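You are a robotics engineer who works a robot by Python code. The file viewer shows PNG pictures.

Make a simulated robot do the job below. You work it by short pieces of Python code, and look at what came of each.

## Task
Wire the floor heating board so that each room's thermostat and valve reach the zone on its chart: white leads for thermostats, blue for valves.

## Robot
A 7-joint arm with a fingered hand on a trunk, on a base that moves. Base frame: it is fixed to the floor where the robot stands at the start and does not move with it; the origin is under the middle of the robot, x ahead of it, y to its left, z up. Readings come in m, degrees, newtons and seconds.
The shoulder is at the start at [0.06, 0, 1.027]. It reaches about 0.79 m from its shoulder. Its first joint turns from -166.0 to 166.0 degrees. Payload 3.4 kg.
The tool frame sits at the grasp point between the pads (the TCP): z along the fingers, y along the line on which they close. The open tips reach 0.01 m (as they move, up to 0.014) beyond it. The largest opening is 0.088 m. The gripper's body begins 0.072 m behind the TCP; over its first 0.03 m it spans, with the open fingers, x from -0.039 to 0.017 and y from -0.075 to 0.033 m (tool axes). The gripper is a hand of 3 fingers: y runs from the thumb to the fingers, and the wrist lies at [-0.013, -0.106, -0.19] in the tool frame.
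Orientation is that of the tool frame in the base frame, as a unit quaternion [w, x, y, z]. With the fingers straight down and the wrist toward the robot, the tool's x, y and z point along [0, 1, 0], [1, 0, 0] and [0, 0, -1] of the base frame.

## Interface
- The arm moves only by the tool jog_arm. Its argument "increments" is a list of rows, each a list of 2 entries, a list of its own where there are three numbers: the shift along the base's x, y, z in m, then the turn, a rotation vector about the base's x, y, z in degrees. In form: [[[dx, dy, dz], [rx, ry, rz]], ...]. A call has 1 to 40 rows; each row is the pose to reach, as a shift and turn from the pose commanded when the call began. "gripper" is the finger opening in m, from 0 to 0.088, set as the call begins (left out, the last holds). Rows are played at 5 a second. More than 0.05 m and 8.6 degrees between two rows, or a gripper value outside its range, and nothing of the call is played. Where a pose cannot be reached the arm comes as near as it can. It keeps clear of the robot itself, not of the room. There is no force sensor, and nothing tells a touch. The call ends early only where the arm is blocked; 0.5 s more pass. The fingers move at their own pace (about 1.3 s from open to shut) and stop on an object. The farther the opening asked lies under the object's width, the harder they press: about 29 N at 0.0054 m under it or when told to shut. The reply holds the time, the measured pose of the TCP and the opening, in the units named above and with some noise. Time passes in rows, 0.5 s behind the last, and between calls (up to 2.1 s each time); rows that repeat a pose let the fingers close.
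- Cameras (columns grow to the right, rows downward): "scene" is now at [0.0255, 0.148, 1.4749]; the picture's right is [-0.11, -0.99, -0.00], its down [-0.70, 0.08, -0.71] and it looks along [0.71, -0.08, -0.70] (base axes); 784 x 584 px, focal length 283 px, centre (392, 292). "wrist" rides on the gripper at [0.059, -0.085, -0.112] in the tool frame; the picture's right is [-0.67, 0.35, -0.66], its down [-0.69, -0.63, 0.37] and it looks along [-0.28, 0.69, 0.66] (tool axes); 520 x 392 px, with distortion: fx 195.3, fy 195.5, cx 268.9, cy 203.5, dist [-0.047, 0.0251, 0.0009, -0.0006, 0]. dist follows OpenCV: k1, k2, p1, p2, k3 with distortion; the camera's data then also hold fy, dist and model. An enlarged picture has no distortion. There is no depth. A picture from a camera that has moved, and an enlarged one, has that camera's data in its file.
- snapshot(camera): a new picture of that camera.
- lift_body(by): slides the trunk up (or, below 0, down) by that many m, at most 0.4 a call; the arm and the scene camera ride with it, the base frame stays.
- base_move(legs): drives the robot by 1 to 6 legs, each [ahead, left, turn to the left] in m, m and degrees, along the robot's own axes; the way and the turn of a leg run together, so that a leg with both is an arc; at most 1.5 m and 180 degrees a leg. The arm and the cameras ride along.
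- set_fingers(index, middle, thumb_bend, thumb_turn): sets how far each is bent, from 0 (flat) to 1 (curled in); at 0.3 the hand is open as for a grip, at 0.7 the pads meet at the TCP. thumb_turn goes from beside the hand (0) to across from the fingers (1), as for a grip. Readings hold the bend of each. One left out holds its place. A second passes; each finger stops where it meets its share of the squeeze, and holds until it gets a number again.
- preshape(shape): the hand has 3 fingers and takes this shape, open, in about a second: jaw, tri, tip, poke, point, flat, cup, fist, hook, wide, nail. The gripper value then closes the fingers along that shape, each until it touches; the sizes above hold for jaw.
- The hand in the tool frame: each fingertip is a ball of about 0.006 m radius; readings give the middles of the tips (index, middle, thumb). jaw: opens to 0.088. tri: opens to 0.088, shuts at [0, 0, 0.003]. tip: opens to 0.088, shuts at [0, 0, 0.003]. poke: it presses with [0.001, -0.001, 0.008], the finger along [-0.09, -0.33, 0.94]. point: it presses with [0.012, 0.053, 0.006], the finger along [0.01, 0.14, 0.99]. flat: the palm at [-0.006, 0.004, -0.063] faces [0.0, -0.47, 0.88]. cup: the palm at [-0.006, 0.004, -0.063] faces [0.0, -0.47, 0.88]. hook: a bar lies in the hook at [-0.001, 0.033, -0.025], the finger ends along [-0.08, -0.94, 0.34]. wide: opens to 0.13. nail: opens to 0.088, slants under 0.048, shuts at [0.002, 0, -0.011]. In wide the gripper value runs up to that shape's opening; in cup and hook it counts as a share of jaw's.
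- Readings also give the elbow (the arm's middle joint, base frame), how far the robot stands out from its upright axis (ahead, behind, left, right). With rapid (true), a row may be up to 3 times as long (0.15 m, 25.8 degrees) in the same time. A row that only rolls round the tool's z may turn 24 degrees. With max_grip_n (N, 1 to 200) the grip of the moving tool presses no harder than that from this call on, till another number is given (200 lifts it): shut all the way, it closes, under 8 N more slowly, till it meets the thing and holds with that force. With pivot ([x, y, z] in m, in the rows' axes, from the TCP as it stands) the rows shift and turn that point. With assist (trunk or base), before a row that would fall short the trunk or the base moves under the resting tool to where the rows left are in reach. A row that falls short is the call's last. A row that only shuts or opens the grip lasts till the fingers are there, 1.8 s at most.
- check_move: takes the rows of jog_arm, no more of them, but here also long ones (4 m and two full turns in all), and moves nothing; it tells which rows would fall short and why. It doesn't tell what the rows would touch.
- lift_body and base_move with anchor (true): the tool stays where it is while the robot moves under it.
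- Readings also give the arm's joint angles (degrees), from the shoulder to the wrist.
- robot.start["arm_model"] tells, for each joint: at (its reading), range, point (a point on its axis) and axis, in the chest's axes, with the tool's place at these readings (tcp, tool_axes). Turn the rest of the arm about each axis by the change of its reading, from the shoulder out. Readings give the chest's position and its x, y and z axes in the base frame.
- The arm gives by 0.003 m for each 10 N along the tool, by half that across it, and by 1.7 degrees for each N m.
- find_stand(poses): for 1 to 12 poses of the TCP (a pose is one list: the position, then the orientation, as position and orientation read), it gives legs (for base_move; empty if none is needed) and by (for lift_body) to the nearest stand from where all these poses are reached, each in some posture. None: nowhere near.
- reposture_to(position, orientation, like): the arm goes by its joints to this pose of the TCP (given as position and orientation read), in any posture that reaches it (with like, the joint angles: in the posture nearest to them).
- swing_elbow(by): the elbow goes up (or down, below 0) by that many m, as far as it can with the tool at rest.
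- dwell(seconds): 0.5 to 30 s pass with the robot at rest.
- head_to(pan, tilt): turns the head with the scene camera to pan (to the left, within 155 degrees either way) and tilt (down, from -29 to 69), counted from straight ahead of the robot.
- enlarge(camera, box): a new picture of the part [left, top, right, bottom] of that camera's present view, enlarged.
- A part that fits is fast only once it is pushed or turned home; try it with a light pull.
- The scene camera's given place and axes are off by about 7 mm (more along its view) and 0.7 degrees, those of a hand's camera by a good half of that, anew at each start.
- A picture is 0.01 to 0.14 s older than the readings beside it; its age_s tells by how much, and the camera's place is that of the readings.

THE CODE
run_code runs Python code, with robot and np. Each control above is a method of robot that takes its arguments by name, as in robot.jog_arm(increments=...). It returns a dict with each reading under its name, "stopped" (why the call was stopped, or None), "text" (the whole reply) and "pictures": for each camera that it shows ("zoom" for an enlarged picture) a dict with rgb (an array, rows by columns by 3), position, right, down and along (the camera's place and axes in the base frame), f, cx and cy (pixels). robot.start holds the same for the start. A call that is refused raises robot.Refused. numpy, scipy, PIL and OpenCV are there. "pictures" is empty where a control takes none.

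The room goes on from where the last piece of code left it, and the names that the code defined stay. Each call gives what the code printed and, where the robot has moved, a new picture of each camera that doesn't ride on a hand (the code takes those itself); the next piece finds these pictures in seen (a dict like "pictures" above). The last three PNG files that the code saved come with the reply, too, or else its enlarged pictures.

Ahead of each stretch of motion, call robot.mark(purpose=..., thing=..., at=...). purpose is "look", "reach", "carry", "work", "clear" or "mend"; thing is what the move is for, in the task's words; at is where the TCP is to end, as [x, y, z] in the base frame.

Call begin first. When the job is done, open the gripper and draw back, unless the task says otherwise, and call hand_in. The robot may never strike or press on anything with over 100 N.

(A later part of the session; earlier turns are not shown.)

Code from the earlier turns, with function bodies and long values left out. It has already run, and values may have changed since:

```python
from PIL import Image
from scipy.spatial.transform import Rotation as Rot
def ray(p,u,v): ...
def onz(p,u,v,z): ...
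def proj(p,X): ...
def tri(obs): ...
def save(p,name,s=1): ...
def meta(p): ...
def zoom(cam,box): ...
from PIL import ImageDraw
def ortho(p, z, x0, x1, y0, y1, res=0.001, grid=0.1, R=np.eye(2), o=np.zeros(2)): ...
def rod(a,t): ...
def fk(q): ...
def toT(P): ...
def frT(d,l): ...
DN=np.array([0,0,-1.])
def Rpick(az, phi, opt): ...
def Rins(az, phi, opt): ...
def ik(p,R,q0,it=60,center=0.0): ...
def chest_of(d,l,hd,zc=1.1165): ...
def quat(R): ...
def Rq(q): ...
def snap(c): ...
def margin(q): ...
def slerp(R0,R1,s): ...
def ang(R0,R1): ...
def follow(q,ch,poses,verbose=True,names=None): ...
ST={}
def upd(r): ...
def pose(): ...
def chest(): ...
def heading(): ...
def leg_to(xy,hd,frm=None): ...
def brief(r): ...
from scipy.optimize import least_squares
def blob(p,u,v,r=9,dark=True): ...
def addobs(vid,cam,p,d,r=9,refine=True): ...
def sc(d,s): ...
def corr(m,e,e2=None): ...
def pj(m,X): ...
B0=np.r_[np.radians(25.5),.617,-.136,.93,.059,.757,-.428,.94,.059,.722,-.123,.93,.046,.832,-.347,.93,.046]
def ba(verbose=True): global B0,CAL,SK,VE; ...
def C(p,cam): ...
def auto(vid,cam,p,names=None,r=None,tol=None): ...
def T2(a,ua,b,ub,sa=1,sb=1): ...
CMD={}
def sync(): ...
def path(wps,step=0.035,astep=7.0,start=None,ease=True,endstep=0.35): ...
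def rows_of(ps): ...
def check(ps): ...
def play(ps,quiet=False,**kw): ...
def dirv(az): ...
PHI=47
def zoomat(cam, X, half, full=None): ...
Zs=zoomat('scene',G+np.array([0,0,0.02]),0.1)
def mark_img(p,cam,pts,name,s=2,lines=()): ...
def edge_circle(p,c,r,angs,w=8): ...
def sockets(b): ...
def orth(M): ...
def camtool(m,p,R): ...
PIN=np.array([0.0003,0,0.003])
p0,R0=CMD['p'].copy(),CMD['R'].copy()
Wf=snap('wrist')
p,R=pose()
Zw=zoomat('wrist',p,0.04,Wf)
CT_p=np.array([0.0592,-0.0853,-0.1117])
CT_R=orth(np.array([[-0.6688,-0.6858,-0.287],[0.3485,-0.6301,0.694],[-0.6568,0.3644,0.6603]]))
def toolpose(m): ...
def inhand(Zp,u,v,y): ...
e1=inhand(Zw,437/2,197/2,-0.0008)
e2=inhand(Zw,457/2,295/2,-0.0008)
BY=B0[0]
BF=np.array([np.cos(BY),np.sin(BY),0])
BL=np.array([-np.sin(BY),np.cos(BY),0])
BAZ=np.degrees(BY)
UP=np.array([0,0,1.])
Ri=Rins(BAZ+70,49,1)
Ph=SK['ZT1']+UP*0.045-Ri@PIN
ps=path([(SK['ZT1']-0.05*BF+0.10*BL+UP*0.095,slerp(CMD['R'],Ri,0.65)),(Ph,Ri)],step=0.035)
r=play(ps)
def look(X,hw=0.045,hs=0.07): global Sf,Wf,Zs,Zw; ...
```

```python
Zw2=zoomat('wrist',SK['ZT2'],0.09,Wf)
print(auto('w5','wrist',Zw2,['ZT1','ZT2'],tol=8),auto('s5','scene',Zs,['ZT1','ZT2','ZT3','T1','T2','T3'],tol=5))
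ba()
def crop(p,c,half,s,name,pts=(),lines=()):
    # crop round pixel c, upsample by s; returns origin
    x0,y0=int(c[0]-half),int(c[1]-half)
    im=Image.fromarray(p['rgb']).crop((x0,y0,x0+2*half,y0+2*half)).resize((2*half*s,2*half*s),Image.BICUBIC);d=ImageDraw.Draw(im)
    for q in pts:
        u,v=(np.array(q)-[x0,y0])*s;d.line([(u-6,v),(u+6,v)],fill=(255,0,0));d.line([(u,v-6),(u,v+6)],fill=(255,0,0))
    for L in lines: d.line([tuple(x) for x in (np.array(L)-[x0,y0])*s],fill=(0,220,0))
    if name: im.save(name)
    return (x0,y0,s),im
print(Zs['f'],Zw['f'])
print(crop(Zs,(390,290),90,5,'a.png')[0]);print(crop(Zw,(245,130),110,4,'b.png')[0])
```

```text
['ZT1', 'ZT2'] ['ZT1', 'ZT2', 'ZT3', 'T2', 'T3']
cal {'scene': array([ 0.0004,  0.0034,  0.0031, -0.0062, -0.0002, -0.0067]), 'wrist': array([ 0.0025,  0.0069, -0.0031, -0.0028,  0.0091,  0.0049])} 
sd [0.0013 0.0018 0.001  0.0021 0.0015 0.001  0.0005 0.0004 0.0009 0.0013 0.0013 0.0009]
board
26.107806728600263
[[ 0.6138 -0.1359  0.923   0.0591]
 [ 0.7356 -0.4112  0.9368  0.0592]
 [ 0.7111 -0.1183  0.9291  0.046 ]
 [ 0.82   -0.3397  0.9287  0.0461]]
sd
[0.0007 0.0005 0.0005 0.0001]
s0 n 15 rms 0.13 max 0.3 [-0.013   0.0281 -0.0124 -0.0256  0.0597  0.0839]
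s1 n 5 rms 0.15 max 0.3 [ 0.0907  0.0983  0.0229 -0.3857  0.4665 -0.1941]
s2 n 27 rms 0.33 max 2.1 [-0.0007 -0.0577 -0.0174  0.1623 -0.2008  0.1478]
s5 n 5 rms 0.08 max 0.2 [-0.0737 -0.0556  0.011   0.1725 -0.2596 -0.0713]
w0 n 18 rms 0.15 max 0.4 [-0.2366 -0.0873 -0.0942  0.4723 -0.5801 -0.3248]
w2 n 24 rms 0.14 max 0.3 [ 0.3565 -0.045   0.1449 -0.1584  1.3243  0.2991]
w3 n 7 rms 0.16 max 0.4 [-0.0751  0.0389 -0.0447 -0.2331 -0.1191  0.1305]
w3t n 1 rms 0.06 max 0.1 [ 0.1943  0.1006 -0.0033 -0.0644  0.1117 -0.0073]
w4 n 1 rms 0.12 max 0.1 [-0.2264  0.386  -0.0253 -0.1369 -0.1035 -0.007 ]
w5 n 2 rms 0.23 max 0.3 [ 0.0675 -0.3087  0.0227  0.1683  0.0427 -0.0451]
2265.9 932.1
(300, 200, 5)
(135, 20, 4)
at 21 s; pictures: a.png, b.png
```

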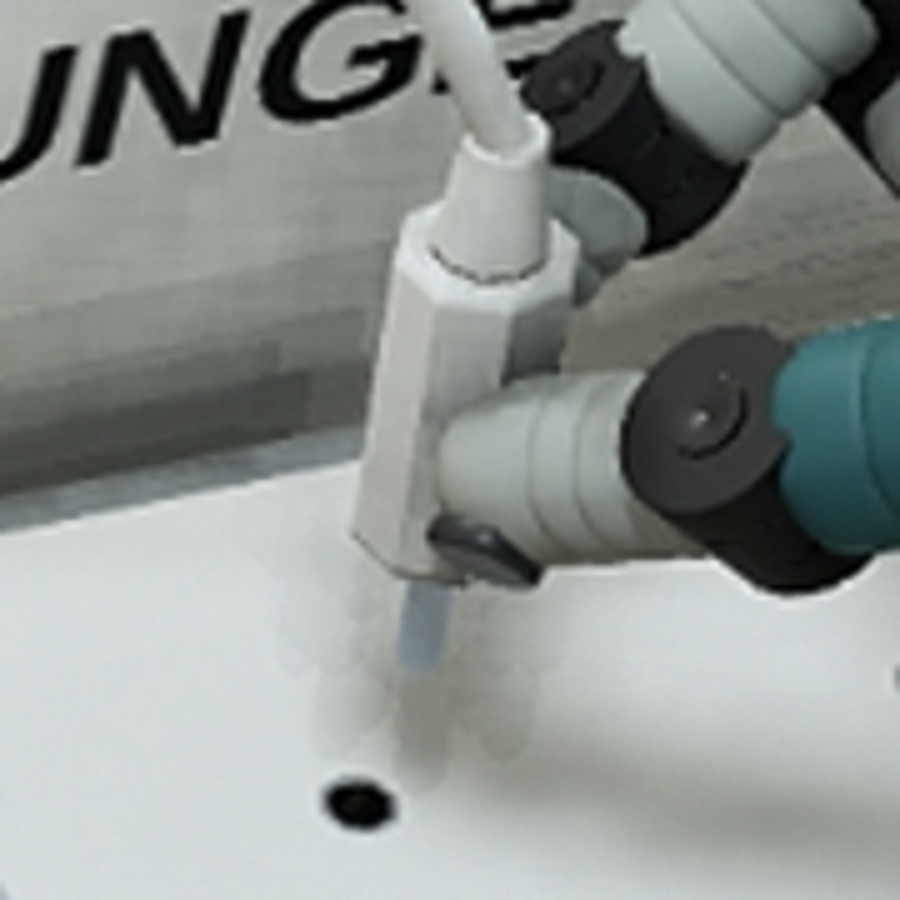

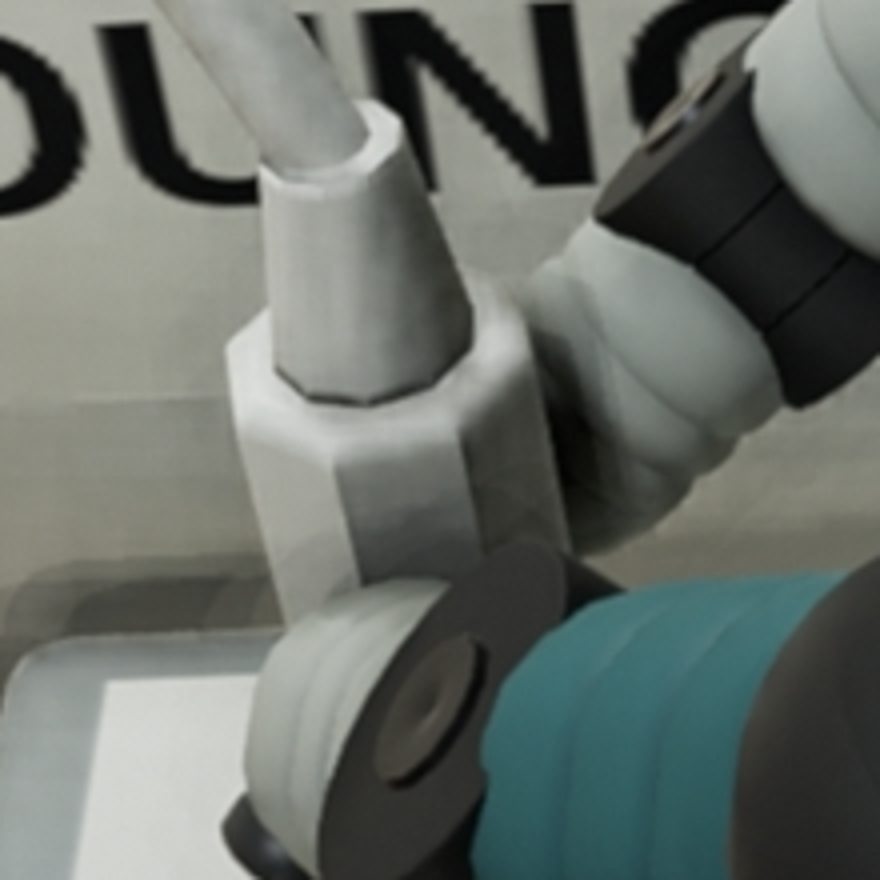

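```python
PL={'W':dict(tip=0.0123,end=0.014,r=0.00175),'B':dict(tip=0.0065,end=0.0095,r=0.003)}
def spos(kind): return dict(tip=PL[kind]['tip'],face=0.0,back=-0.026,rel=-0.036)
def unc(o,q): return np.array(o[:2])+np.array(q)/o[2]
def local(p,cam,name=None,uv=None):
    # calibrated camera, shifted in the picture so that socket `name` falls on its seen place
    m=C(p,cam)
    if name:
        u,v=pj(m,SK[name]);dep=(SK[name]-m['position'])@m['along'];rad=(0.0022 if 'T' in name else 0.0035)*m['f']/dep
        b=np.array(uv) if uv is not None else blob(p,u,v,int(max(5,2.2*rad)))
        if b is not None and np.hypot(b[0]-u,b[1]-v)*dep/m['f']<0.002:
            m['position']=m['position']-m['right']*(b[0]-u)*dep/m['f']-m['down']*(b[1]-v)*dep/m['f'];print(cam,'socket shift mm',(b-[u,v])*dep/m['f']*1000)
        else: print(cam,'socket not found')
    return m
def fitplug(kind,obs,tool=None,a0=None,F0_=None,sy=0.0005,extra=None):
    S=spos(kind)
    if tool is not None:
        p,R=tool;ft=np.array(ST['fingertips']);pc=(ft[0]+ft[2])/2;pw=p+R@pc
        if F0_ is None: F0_=pw+0.013*a0
    e1=np.cross(a0,[0.3,0.5,0.1]);e1/=np.linalg.norm(e1);e2=np.cross(a0,e1)
    def un(x):
        a=a0+x[3]*e1+x[4]*e2;return x[:3],a/np.linalg.norm(a)
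    def res(x):
        F,a=un(x);out=[]
        for m,n,uv,sg in obs:
            if n=='axis':   # a point on the picture of the axis
                A,B=pj(m,F),pj(m,F-0.03*a);t=(B-A)/np.linalg.norm(B-A);d=np.array(uv)-A;dep=(F-m['position'])@m['along']
                out.append((t[0]*d[1]-t[1]*d[0])*dep/m['f']/sg)
            else:
                X=F+S[n]*a;dep=(X-m['position'])@m['along'];out+=list((pj(m,X)-uv)*dep/m['f']/sg)
        if tool is not None:
            Q=F+a*((pw-F)@a);dd=R.T@(Q-pw);out+=[dd[1]/sy,np.hypot(dd[0],dd[2])/0.003,(a@R[:,1])/0.06]
        if extra: out+=extra(F,a)
        return np.array(out)
    s=least_squares(res,np.r_[F0_,0,0],x_scale=[1e-3]*3+[.03]*2);F,a=un(s.x)
    cov=np.linalg.inv(s.jac.T@s.jac);print('res',np.round(s.fun,1),'sd mm',np.round(np.sqrt(np.diag(cov))[:3]*1000,2),'deg',np.round(np.degrees(np.sqrt(np.diag(cov))[3:]),1))
    if tool is not None: print('face in tool',R.T@(F-p),'axis in tool',R.T@a,'phi %.1f'%np.degrees(np.arccos((R.T@a)[2])),'pinch behind face %.4f'%((F-pw)@a))
    return F,a
def wire(kind,F,a):
    e1=np.cross(a,[0.3,0.5,0.1]);e1/=np.linalg.norm(e1);e2=np.cross(a,e1);t=np.linspace(0,2*np.pi,25)
    return [F+s*a+r*(np.outer(np.cos(t),e1)+np.outer(np.sin(t),e2)) for s,r in [(PL[kind]['tip'],PL[kind]['r']),(0,0.0065),(-0.026,0.0065),(-0.026,0.0043),(-0.036,0.0028)]]
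def overlay(ms,kind,F,a,name='c.png',extra=()):
    ims=[]
    for m in ms:
        c=pj(m,F-0.009*a);dep=(F-m['position'])@m['along'];half=int(0.026*m['f']/dep);s=max(1,int(round(300/half)))
        ims.append(crop(m,c,half,s,None,pts=[pj(m,F+PL[kind]['end']*a)]+[pj(m,X) for X in extra],lines=[[pj(m,X) for X in L] for L in wire(kind,F,a)])[1].resize((600,600)))
    o=Image.new('RGB',(600*len(ims),600))
    for i,im in enumerate(ims): o.paste(im,(600*i,0))
    o.save(name)
ms_,mw_=local(Zs,'scene','ZT1'),local(Zw,'wrist','ZT1');os_=(300,200,5);ow_=(135,20,4)
TP=toolpose(Wf);print(TP[0],pose()[0])
F,a=fitplug('W',[(ms_,'tip',unc(os_,(421,655)),.0002),(ms_,'rel',unc(os_,(505,134)),.0003),(ms_,'back',unc(os_,(488,245)),.0003),(mw_,'rel',unc(ow_,(332,143)),.0002),(mw_,'back',unc(ow_,(374,333)),.0002)],TP,DN)
print('pin end - socket',(F+0.014*a-SK['ZT1'])*1000,'axis',a)
overlay([ms_,mw_],'W',F,a)
```

```text
scene socket shift mm [0.3703 0.2234]
wrist socket shift mm [-0.1241  0.2999]
[ 0.6703 -0.0401  0.9757] [ 0.6702 -0.0402  0.9753]
res [-0.   0.1  0.8 -0.9  0.4 -0.5 -0.9 -0.4 -0.1  1.5  1.8  1.2 -1.2] sd mm [0.29 0.14 0.26] deg [0.4 0.4]
face in tool [-0.0084 -0.001   0.0142] axis in tool [-0.8015 -0.0707  0.5937] phi 53.6 pinch behind face 0.0145
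pin end - socket [-2.674  -0.6524 16.9954] axis [-0.0636 -0.087  -0.9942]
at 21 s; pictures: c.png
```

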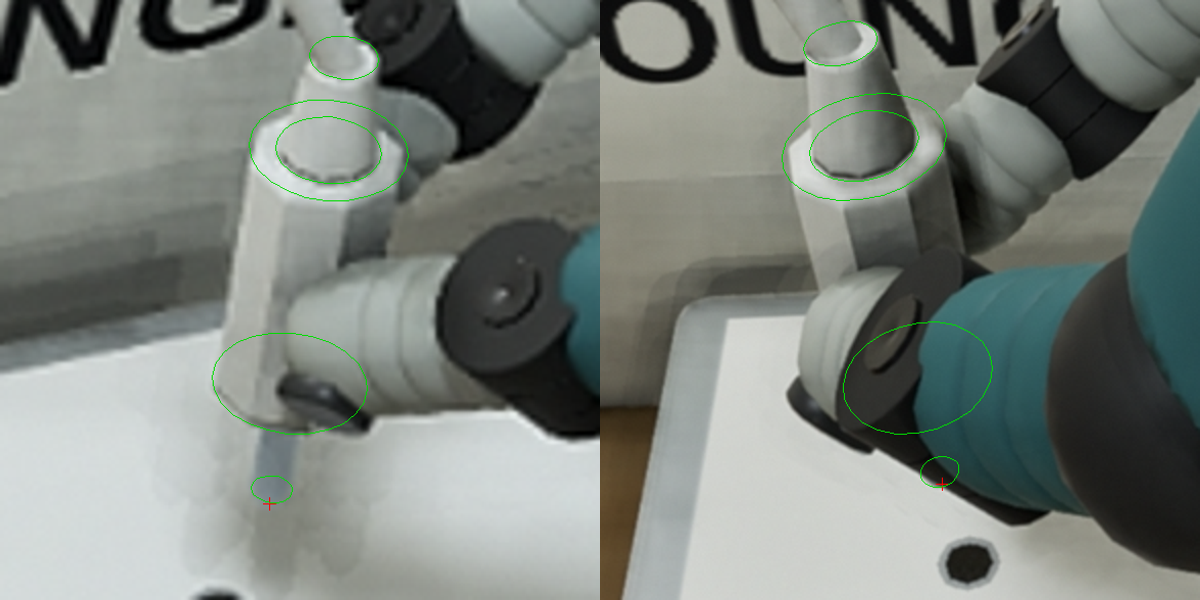

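```python
def now():
    CMD['p'],CMD['R']=toolpose(meta(snap('wrist')));return CMD['p'].copy(),CMD['R'].copy()
def aligned(kind,F,a,TP,target,h):
    # tool pose that puts the plug upright with the pin's end h over target
    p,R=TP;v=np.cross(a,DN);dR=Rot.from_rotvec(v/max(np.linalg.norm(v),1e-9)*np.arccos(np.clip(a@DN,-1,1))).as_matrix()
    E=F+PL[kind]['end']*a
    return target+UP*h+dR@(p-E),dR@R
HELD=dict(F=TP[1].T@(F-TP[0]),a=TP[1].T@a)
def heldworld(TP): return TP[0]+TP[1]@HELD['F'],TP[1]@HELD['a']
now();Pa,Ra=aligned('W',F,a,TP,SK['ZT1'],0.003)
r=play(path([(Pa,Ra)],step=0.008,astep=4))
look(SK['ZT1']+UP*0.02);TP=toolpose(Wf);F,a=heldworld(TP)
ms_,mw_=local(Zs,'scene','ZT1'),C(Zw,'wrist')
print('pred pin end - socket',(F+0.014*a-SK['ZT1'])*1000,'axis',a)
overlay([ms_,mw_],'W',F,a,extra=[SK['ZT1']])
```

```text
t 22.4 rows 4 stop None pos [ 0.6726 -0.0404  0.9614] err mm [1.5 1.6 0.1] deg 0.2 gap 0.0087 q [15.8, 48.3, -24.7, 93.0, 98.7, 71.1, -69.4]
scene socket shift mm [0.37   0.1214]
pred pin end - socket [0.9874 1.3917 3.6654] axis [ 0.0003  0.0031 -1.    ]
at 23 s; pictures: scene, a.png, b.png, c.png
```

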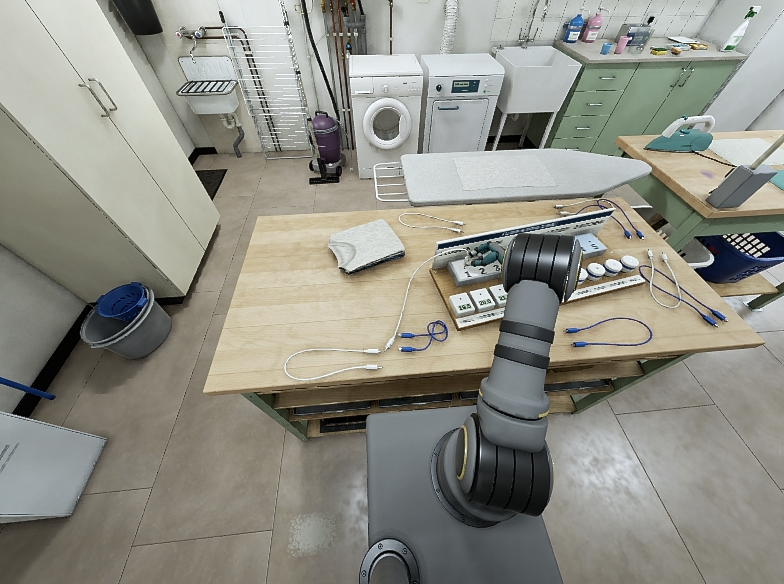

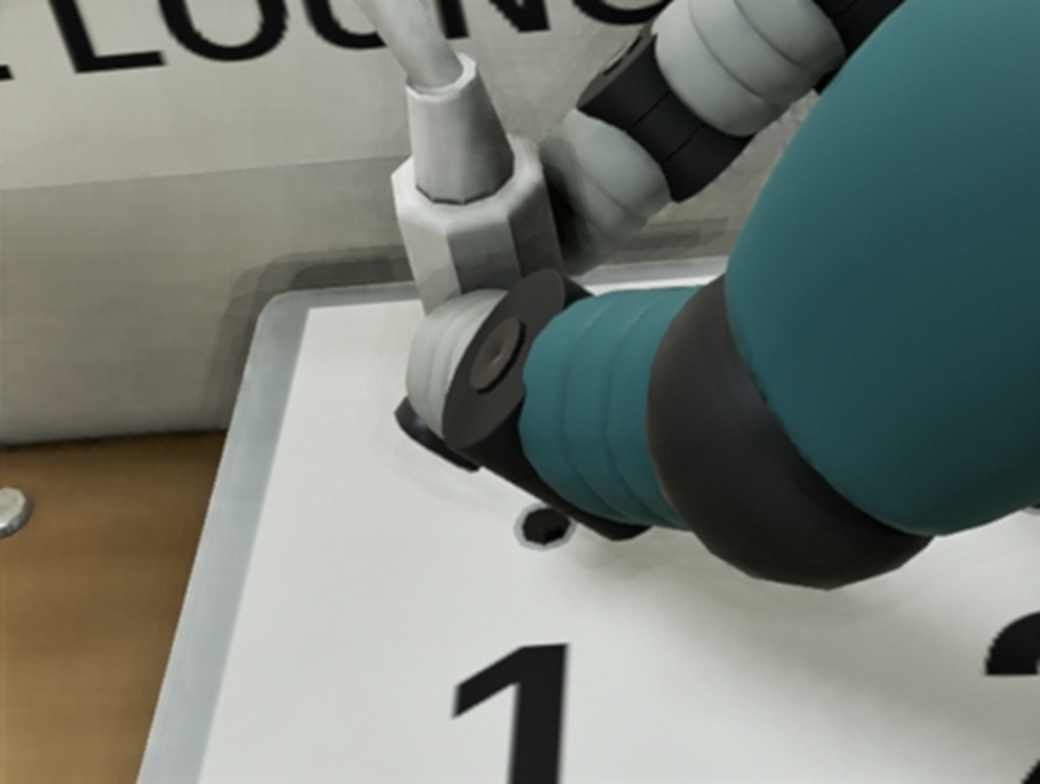

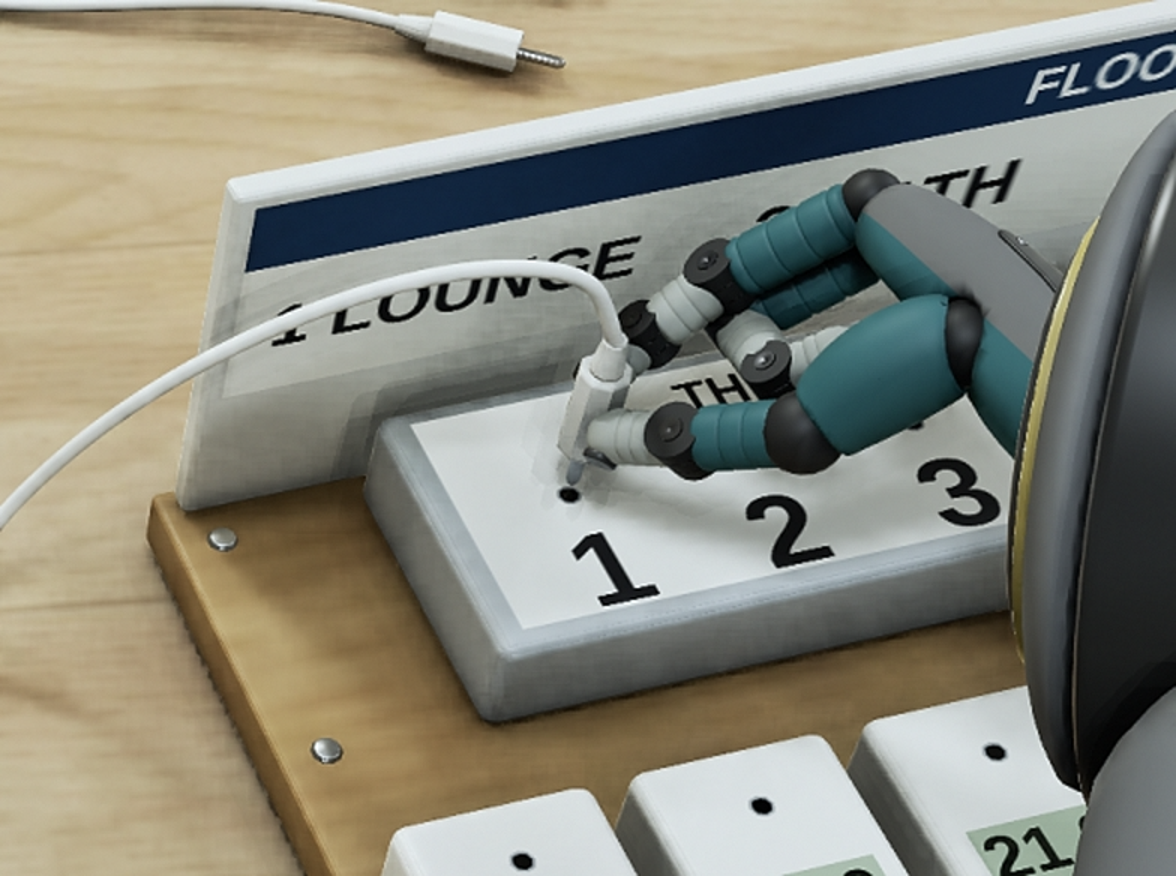

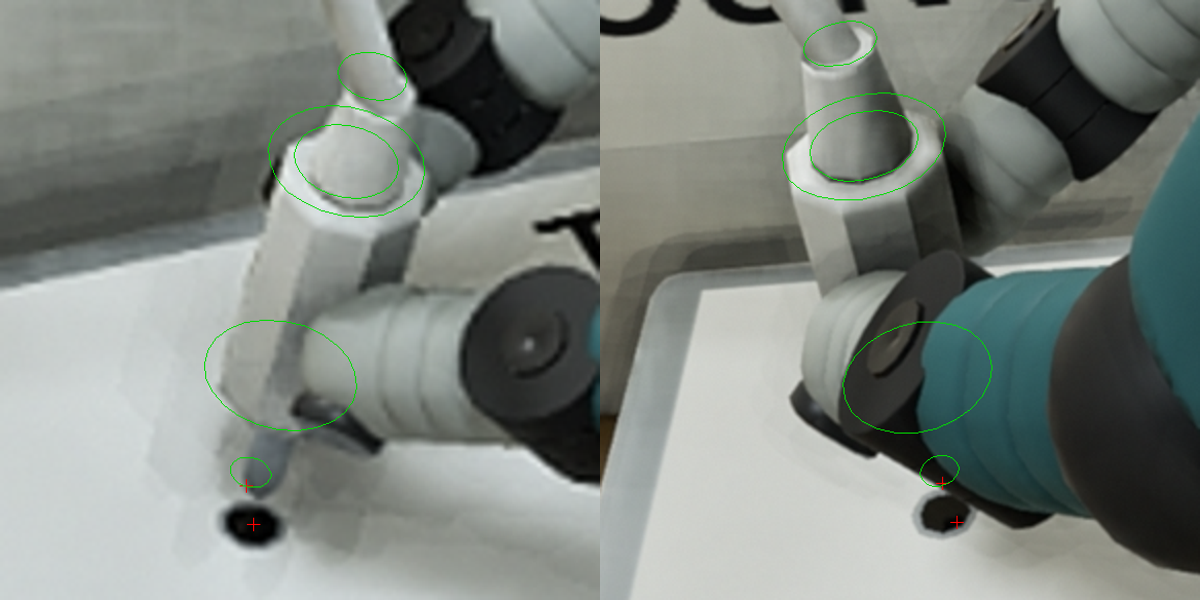

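```python
old=TP
look(SK['ZT1']+UP*0.02);TP=toolpose(Wf);print(old[0],TP[0],Wf['age_s'])
F,a=heldworld(TP)
def crops(F,a,kind):
    global os_,ow_
    m=C(Zs,'scene');os_=crop(Zs,pj(m,F-0.009*a),90,5,'a.png')[0]
    m=C(Zw,'wrist');ow_=crop(Zw,pj(m,F-0.009*a),150,3,'b.png')[0]
crops(F,a,'W')
```

```text
[ 0.6721 -0.0407  0.962 ] [ 0.6721 -0.0407  0.962 ] 0.044
at 23 s; pictures: a.png, b.png
```

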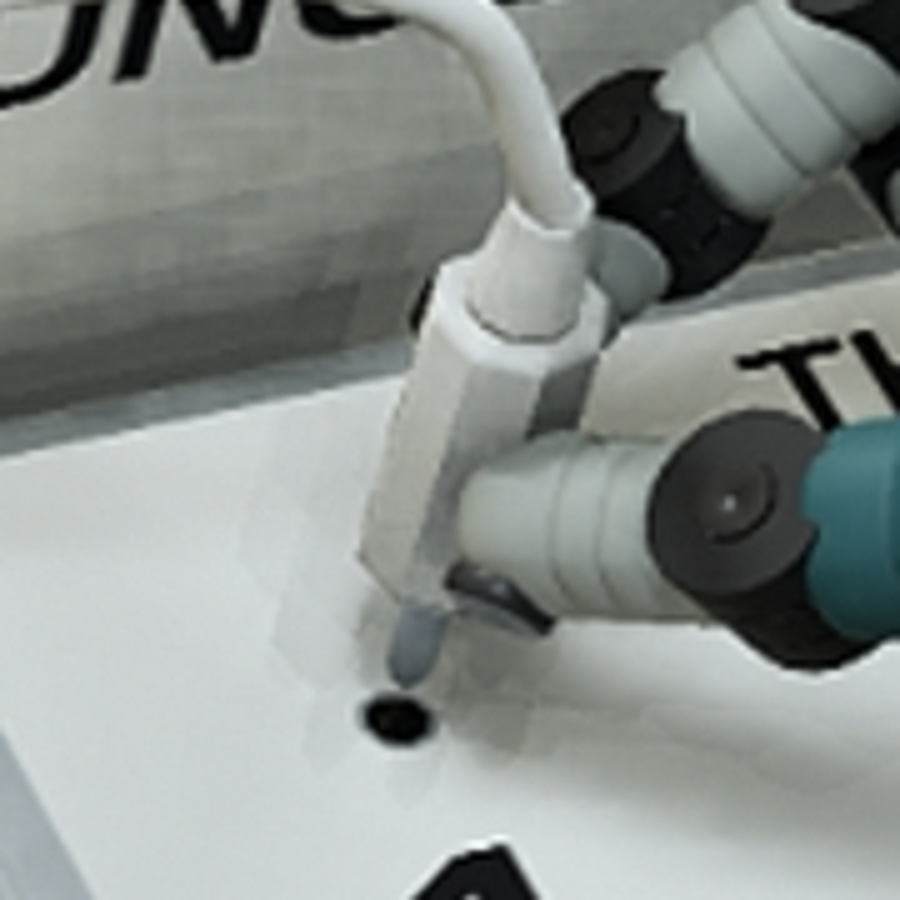

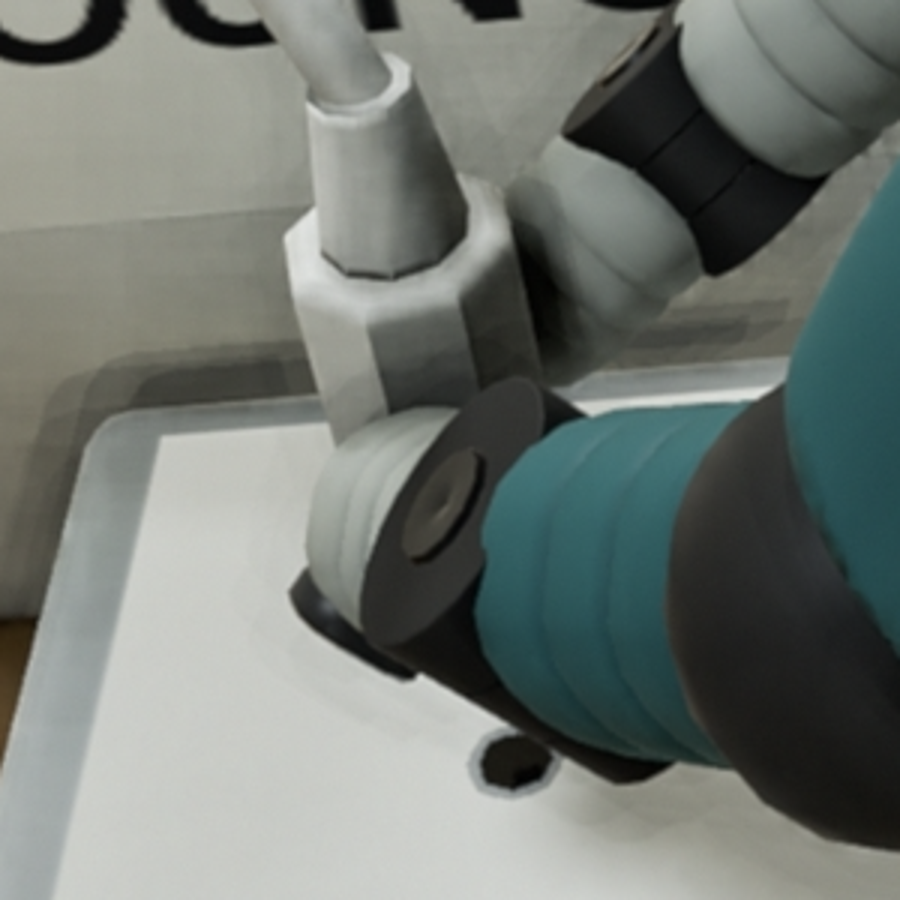

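```python
def measure(kind,name,s=None,w=None,sk_s=None,sk_w=None,ref_s=None,ref_w=None,sy=0.0005,show=True,extra=None):
    global F,a,TP,ms_,mw_,HELD,OFF
    ms_=local(Zs,'scene',ref_s or name,None if sk_s is None else unc(os_,sk_s));mw_=local(Zw,'wrist',ref_w or name,None if sk_w is None else unc(ow_,sk_w))
    p,R=toolpose(Zw);OFF=mw_['position']-C(Zw,'wrist')['position'];TP=(p+OFF,R)
    obs=[]
    for m,o,d,k in((ms_,os_,s or {},1.5),(mw_,ow_,w or {},1.0)):
        for n,q in d.items():
            obs.append((m,n.rstrip('0123456789'),unc(o,q),0.0002*(1 if n=='tip' else k)))
    F,a=fitplug(kind,obs,TP,DN,sy=sy,extra=extra);HELD=dict(F=R.T@(F-TP[0]),a=R.T@a)
    print('pin end - socket mm',(F+PL[kind]['end']*a-SK[name])*1000,'axis',a)
    if show: overlay([ms_,mw_],kind,F,a,extra=[SK[name]])
measure('W','ZT1',s=dict(tip=(413,661),rel=(549,203),back=(523,305)),w=dict(rel=(359,90),back=(394,228)),sk_w=(513,764))
```

```text
scene socket shift mm [0.3723 0.0955]
wrist socket shift mm [-1.2335 -0.666 ]
res [-0.   0.2  1.1 -0.7  0.1 -1.3 -1.  -0.1 -0.   1.7  1.7  1.2 -0.7] sd mm [0.28 0.14 0.24] deg [0.4 0.4]
face in tool [-0.0089 -0.0007  0.0144] axis in tool [-0.8093 -0.0443  0.5857] phi 54.1 pinch behind face 0.0150
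pin end - socket mm [ 1.8868 -0.0664  2.5223] axis [ 0.0278 -0.005  -0.9996]
at 23 s; pictures: c.png
```

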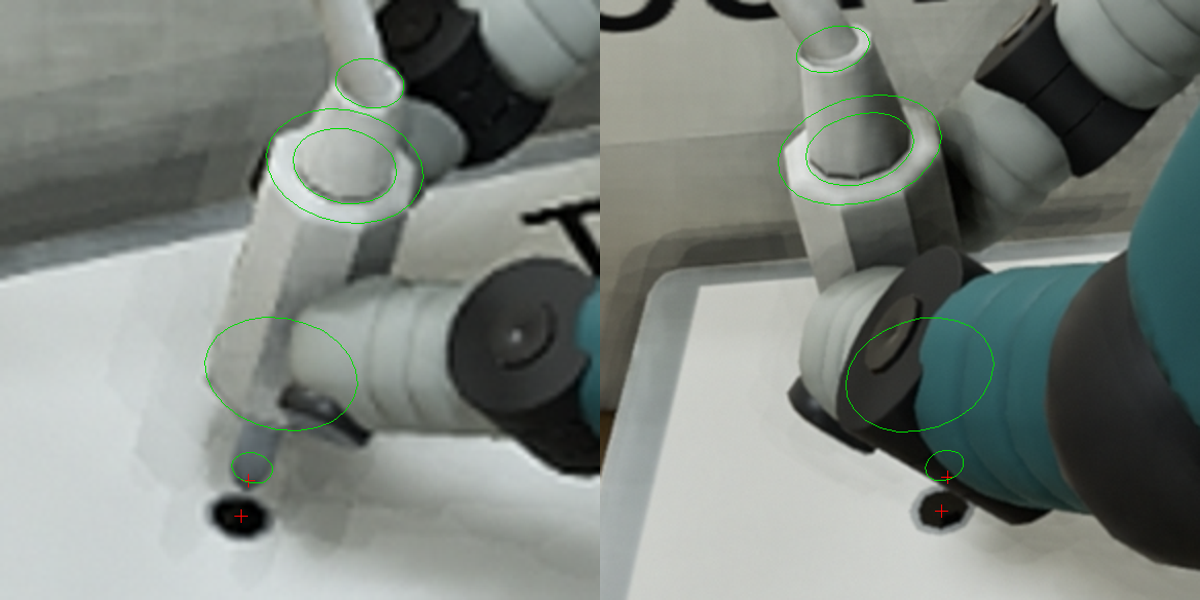

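```python
robot.mark(purpose='work',thing='white lead, first plug into thermostat socket 1',at=list(map(float,SK['ZT1']+[0,0,0.015])))
def rel(ds,R=None,**kw):
    p0,R0=CMD['p'].copy(),CMD['R'].copy()
    return play([(p0+np.array(d),R0 if R is None else R) for d in ds],**kw)
def both(F,a,name='c.png',hs=110,hw=170):
    ims=[]
    for p,cam,h in((Zs,'scene',hs),(Zw,'wrist',hw)):
        ims.append(crop(p,pj(C(p,cam),F-0.009*a),h,4,None)[1].resize((640,640),Image.BICUBIC))
    o=Image.new('RGB',(1280,640));[o.paste(im,(640*i,0)) for i,im in enumerate(ims)];o.save(name)
pb=np.array(ST['position'])
r=rel([(-0.0015,0,-0.0005),(-0.0015,0,-0.002),(-0.0015,0,-0.005),(-0.0015,0,-0.008)]);print((np.array(r['position'])-pb)*1000,r['fingertips'])
def look2(X,hw=0.045,hs=0.07):
    global Wf,Sf,Zw,Zs
    Wf=snap('wrist');Sf=snap('scene');Zw=zoomat('wrist',X,hw,Wf);Zs=zoomat('scene',X,hs,Sf)
look2(SK['ZT1']+UP*0.02);both(SK['ZT1']+UP*0.005,DN)
```

```text
t 23.9 rows 4 stop None pos [ 0.6708 -0.0425  0.954 ] err mm [ 1.2 -0.5  0.7] deg 0.2 gap 0.0087 q [16.2, 49.1, -24.3, 93.2, 99.2, 71.2, -70.6]
[-1.8 -2.1 -7.4] [[0.0013, 0.0096, 0.0033], [-0.0062, -0.0021, -0.0488], [0.001, -0.0105, 0.0028]]
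at 24 s; pictures: scene, c.png
```

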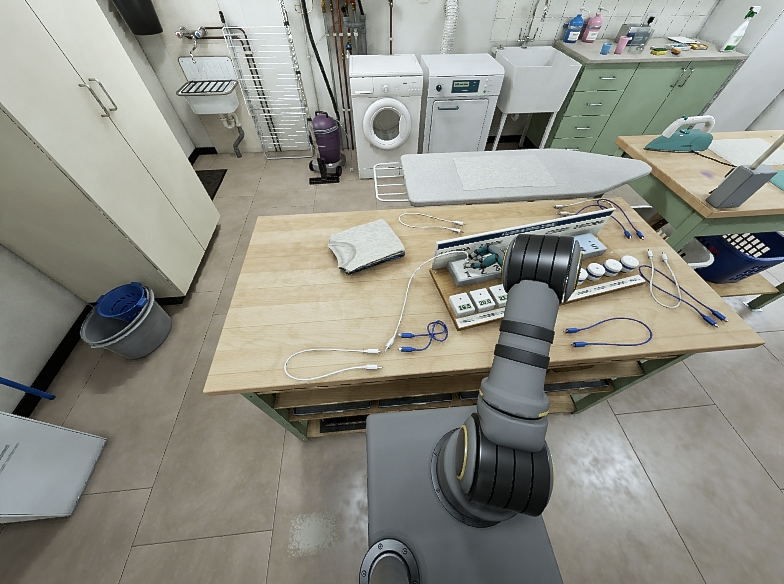

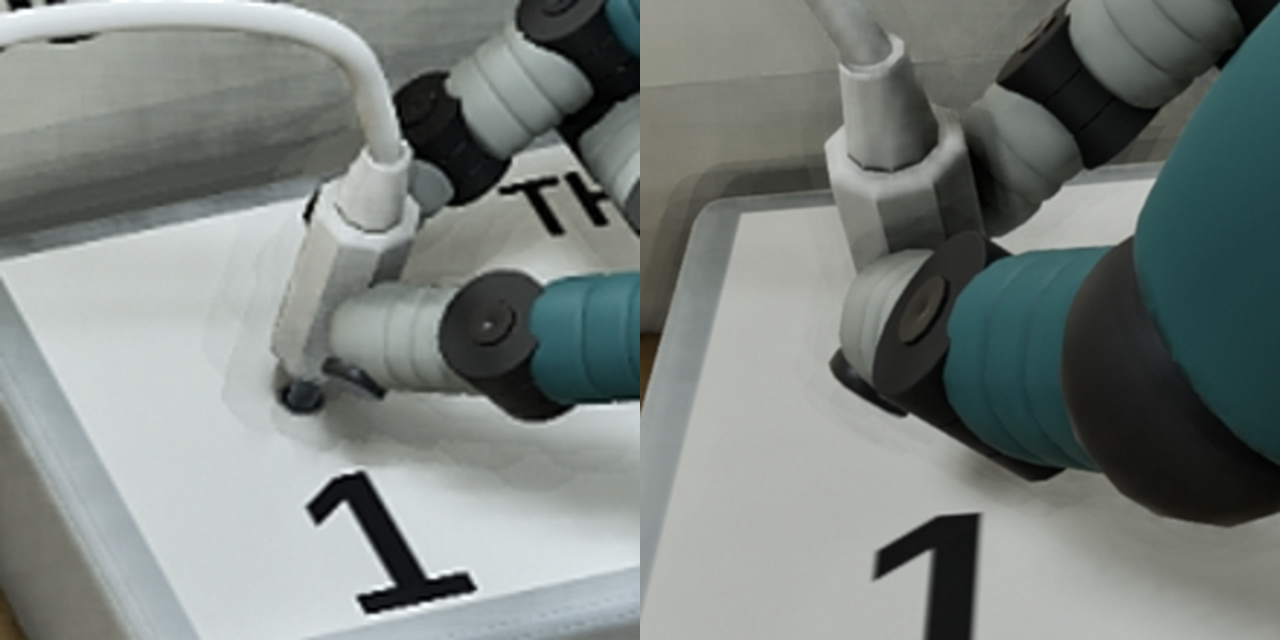

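```python
pb=np.array(ST['position'])
r=rel([(0,0,-0.004),(0,0,-0.008),(0,0,-0.0105),(0,0,-0.012)]);print((np.array(r['position'])-pb)*1000,r['fingertips'])
look2(SK['ZT1']+UP*0.02);both(SK['ZT1']+UP*0.005,DN)
crops(SK['ZT1'],DN,'W')
```

```text
t 25.2 rows 4 stop None pos [ 0.6707 -0.0423  0.9454] err mm [ 1.1 -0.3  4.1] deg 0.4 gap 0.0074 q [16.8, 50.7, -23.7, 92.5, 100.1, 71.3, -71.7]
[-0.1  0.2 -8.6] [[0.001, 0.0078, 0.0034], [-0.0062, -0.0021, -0.0488], [0.0011, -0.0078, 0.0006]]
at 25 s; pictures: scene, c.png, a.png, b.png
```

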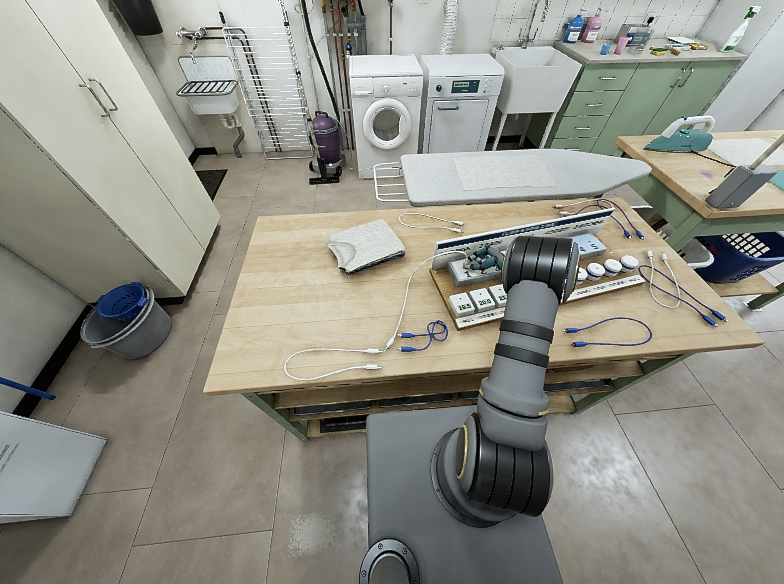

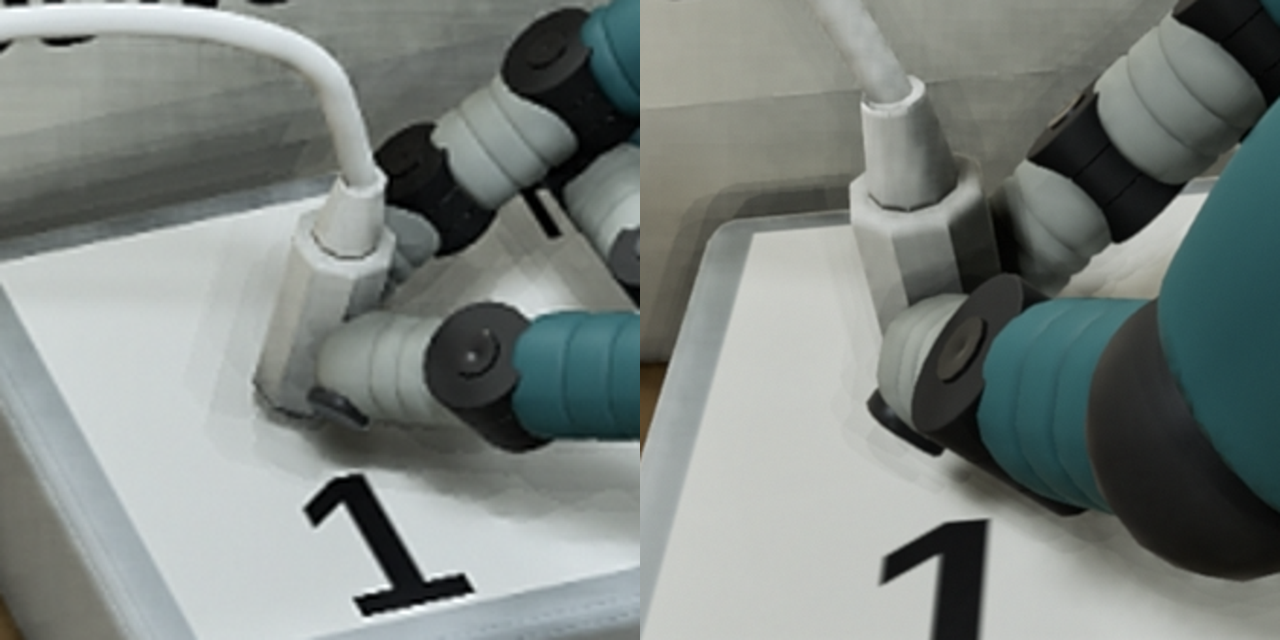

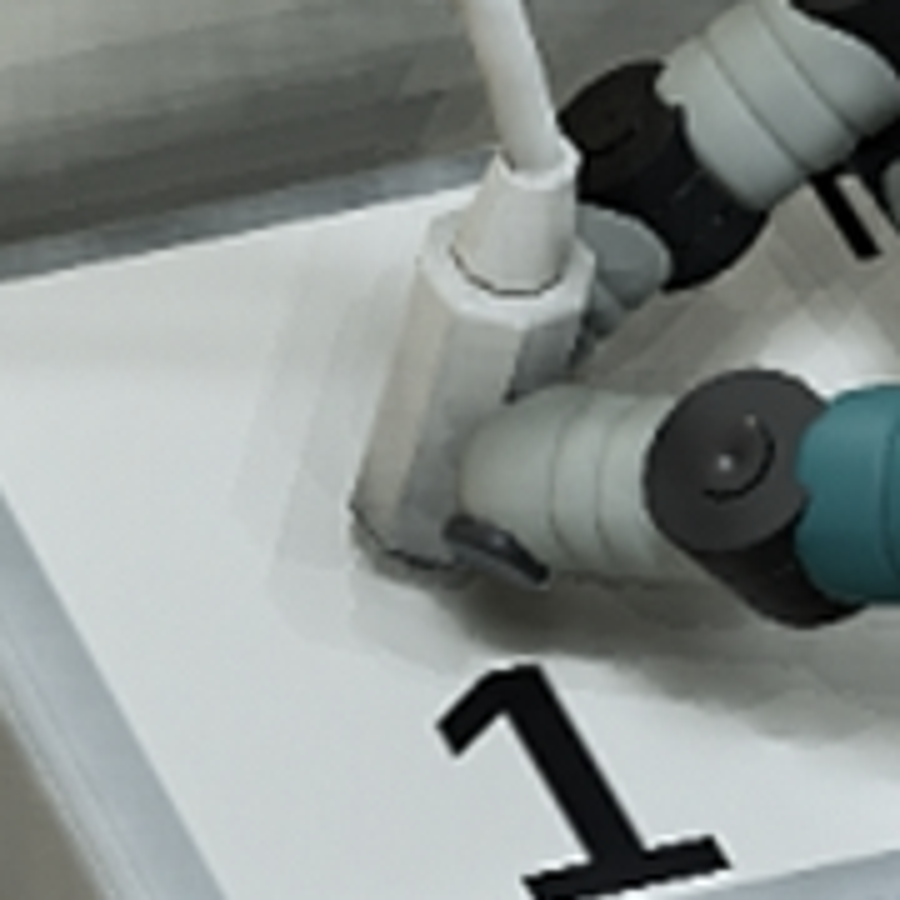

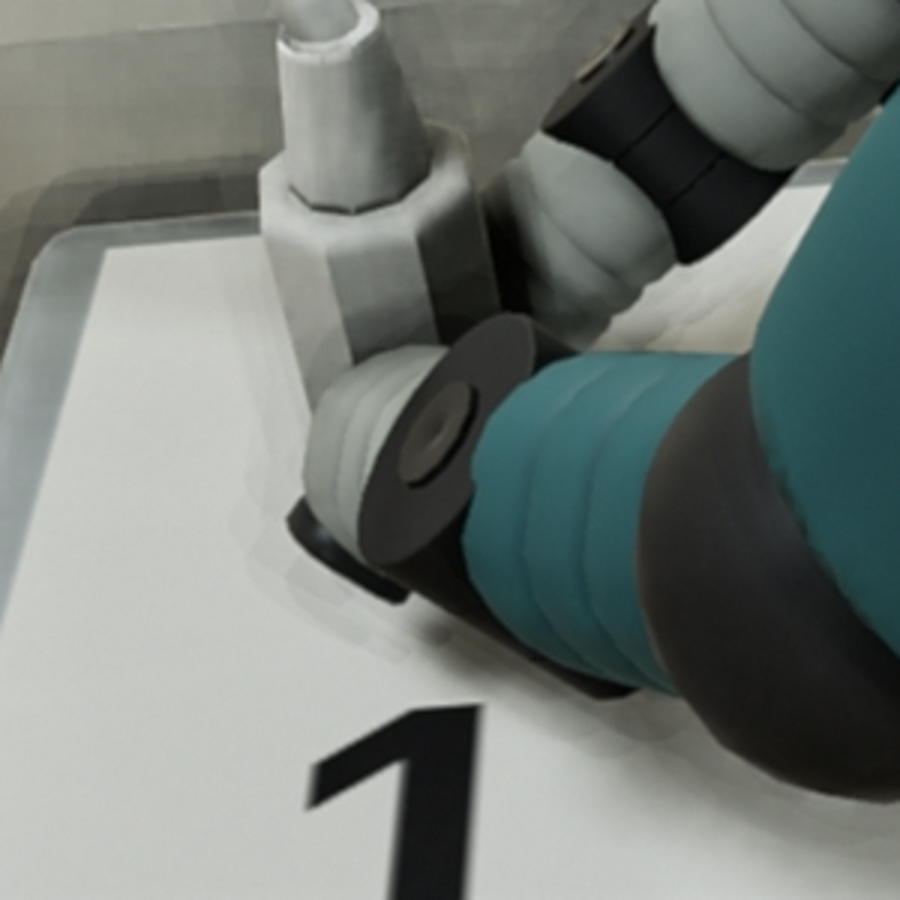

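```python
def seat(name,kind,o,m,rel_=None,back=None):
    out=[]
    for n,q in(('rel',rel_),('back',back)):
        if q is None: continue
        uv=unc(o,q);f=least_squares(lambda h:pj(m,SK[name]+UP*(h[0]-spos(kind)[n]))-uv,[0.0],x_scale=1e-3);out.append((n,round(f.x[0]*1000,2),np.round(f.fun,1)))
    print(name,'face above socket mm',out)
ms_=local(Zs,'scene','T2');seat('ZT1','W',os_,ms_,(541,152),(510,255))
print(ms_['position']-C(Zs,'scene')['position'])
overlay([ms_],'W',SK['ZT1'],DN)
```

```text
scene socket shift mm [0.1861 0.2654]
ZT1 face above socket mm [('rel', np.float64(3.96), array([1. , 0.3])), ('back', np.float64(3.61), array([1. , 0.3]))]
[0.0002 0.0002 0.0002]
at 25 s; pictures: c.png
```

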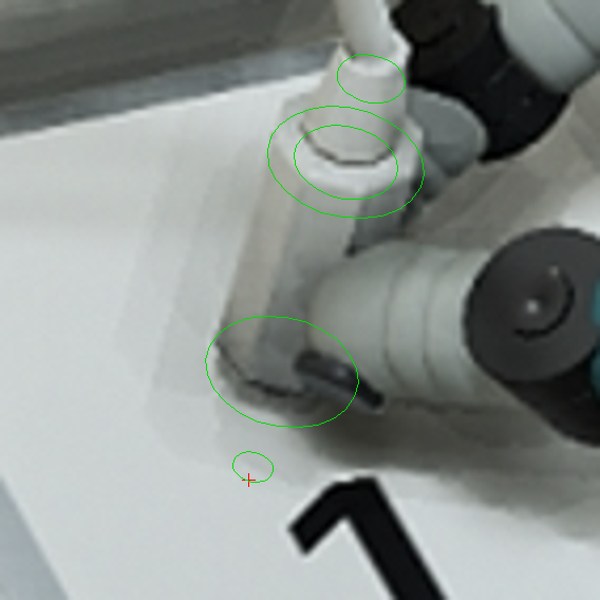

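```python
mw_=C(Zw,'wrist');Fw=SK['ZT1']+UP*0.0038
d=np.mean([(unc(ow_,q)-pj(mw_,Fw+UP*s))*((Fw+UP*s-mw_['position'])@mw_['along'])/mw_['f'] for q,s in[((328,30),0.036),((360,158),0.026)]],0);print('shift mm',d*1000)
p,R=toolpose(Zw);p=p-mw_['right']*d[0]-mw_['down']*d[1]
print(p,toolpose(Zw)[0],pose()[0],CMD['p'])
print('pinch - socket',(p+R@PIN-SK['ZT1'])*1000, 'z_h',R[:,2])
import glob;print(sorted(glob.glob('pics/*'))[-5:])
```

```text
shift mm [-1.599  -1.0167]
[ 0.6704 -0.0433  0.9457] [ 0.6703 -0.0417  0.9467] [ 0.6707 -0.0423  0.9454] [ 0.6696 -0.042   0.9413]
pinch - socket [-0.2938 -5.0972 15.0768] z_h [-0.0413  0.8064 -0.5899]
['pics/097_zoom.png', 'pics/098_zoom.json', 'pics/098_zoom.png', 'pics/099_scene.json', 'pics/099_scene.png']
at 25 s; pictures: none, as the robot has not moved
```

```python
robot.mark(purpose='mend',thing='white lead, first plug: grip anew on centre',at=list(map(float,SK['ZT1']+[0,0,0.02])))
r=rel([(0,0,0.003),(0,0,0.004),(0,0.001,0.005),(0.0002,0.0035,0.007),(0.0003,0.0048,0.0075)],gripper=0.022);print(r['fingertips'])
look2(SK['ZT1']+UP*0.02);crops(SK['ZT1']+UP*0.006,DN,'W');save(Zw,'c.png',2)
```

```text
t 26.8 rows 5 stop None pos [ 0.6713 -0.0352  0.9501] err mm [1.4 2.  1.3] deg 0.2 gap 0.0232 q [15.9, 49.4, -23.6, 93.6, 99.8, 70.4, -71.3]
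[[-0.0003, 0.0174, 0.0026], [-0.0068, -0.0033, -0.0393], [0.0003, -0.0185, 0.0027]]
at 27 s; pictures: scene, a.png, b.png, c.png
```

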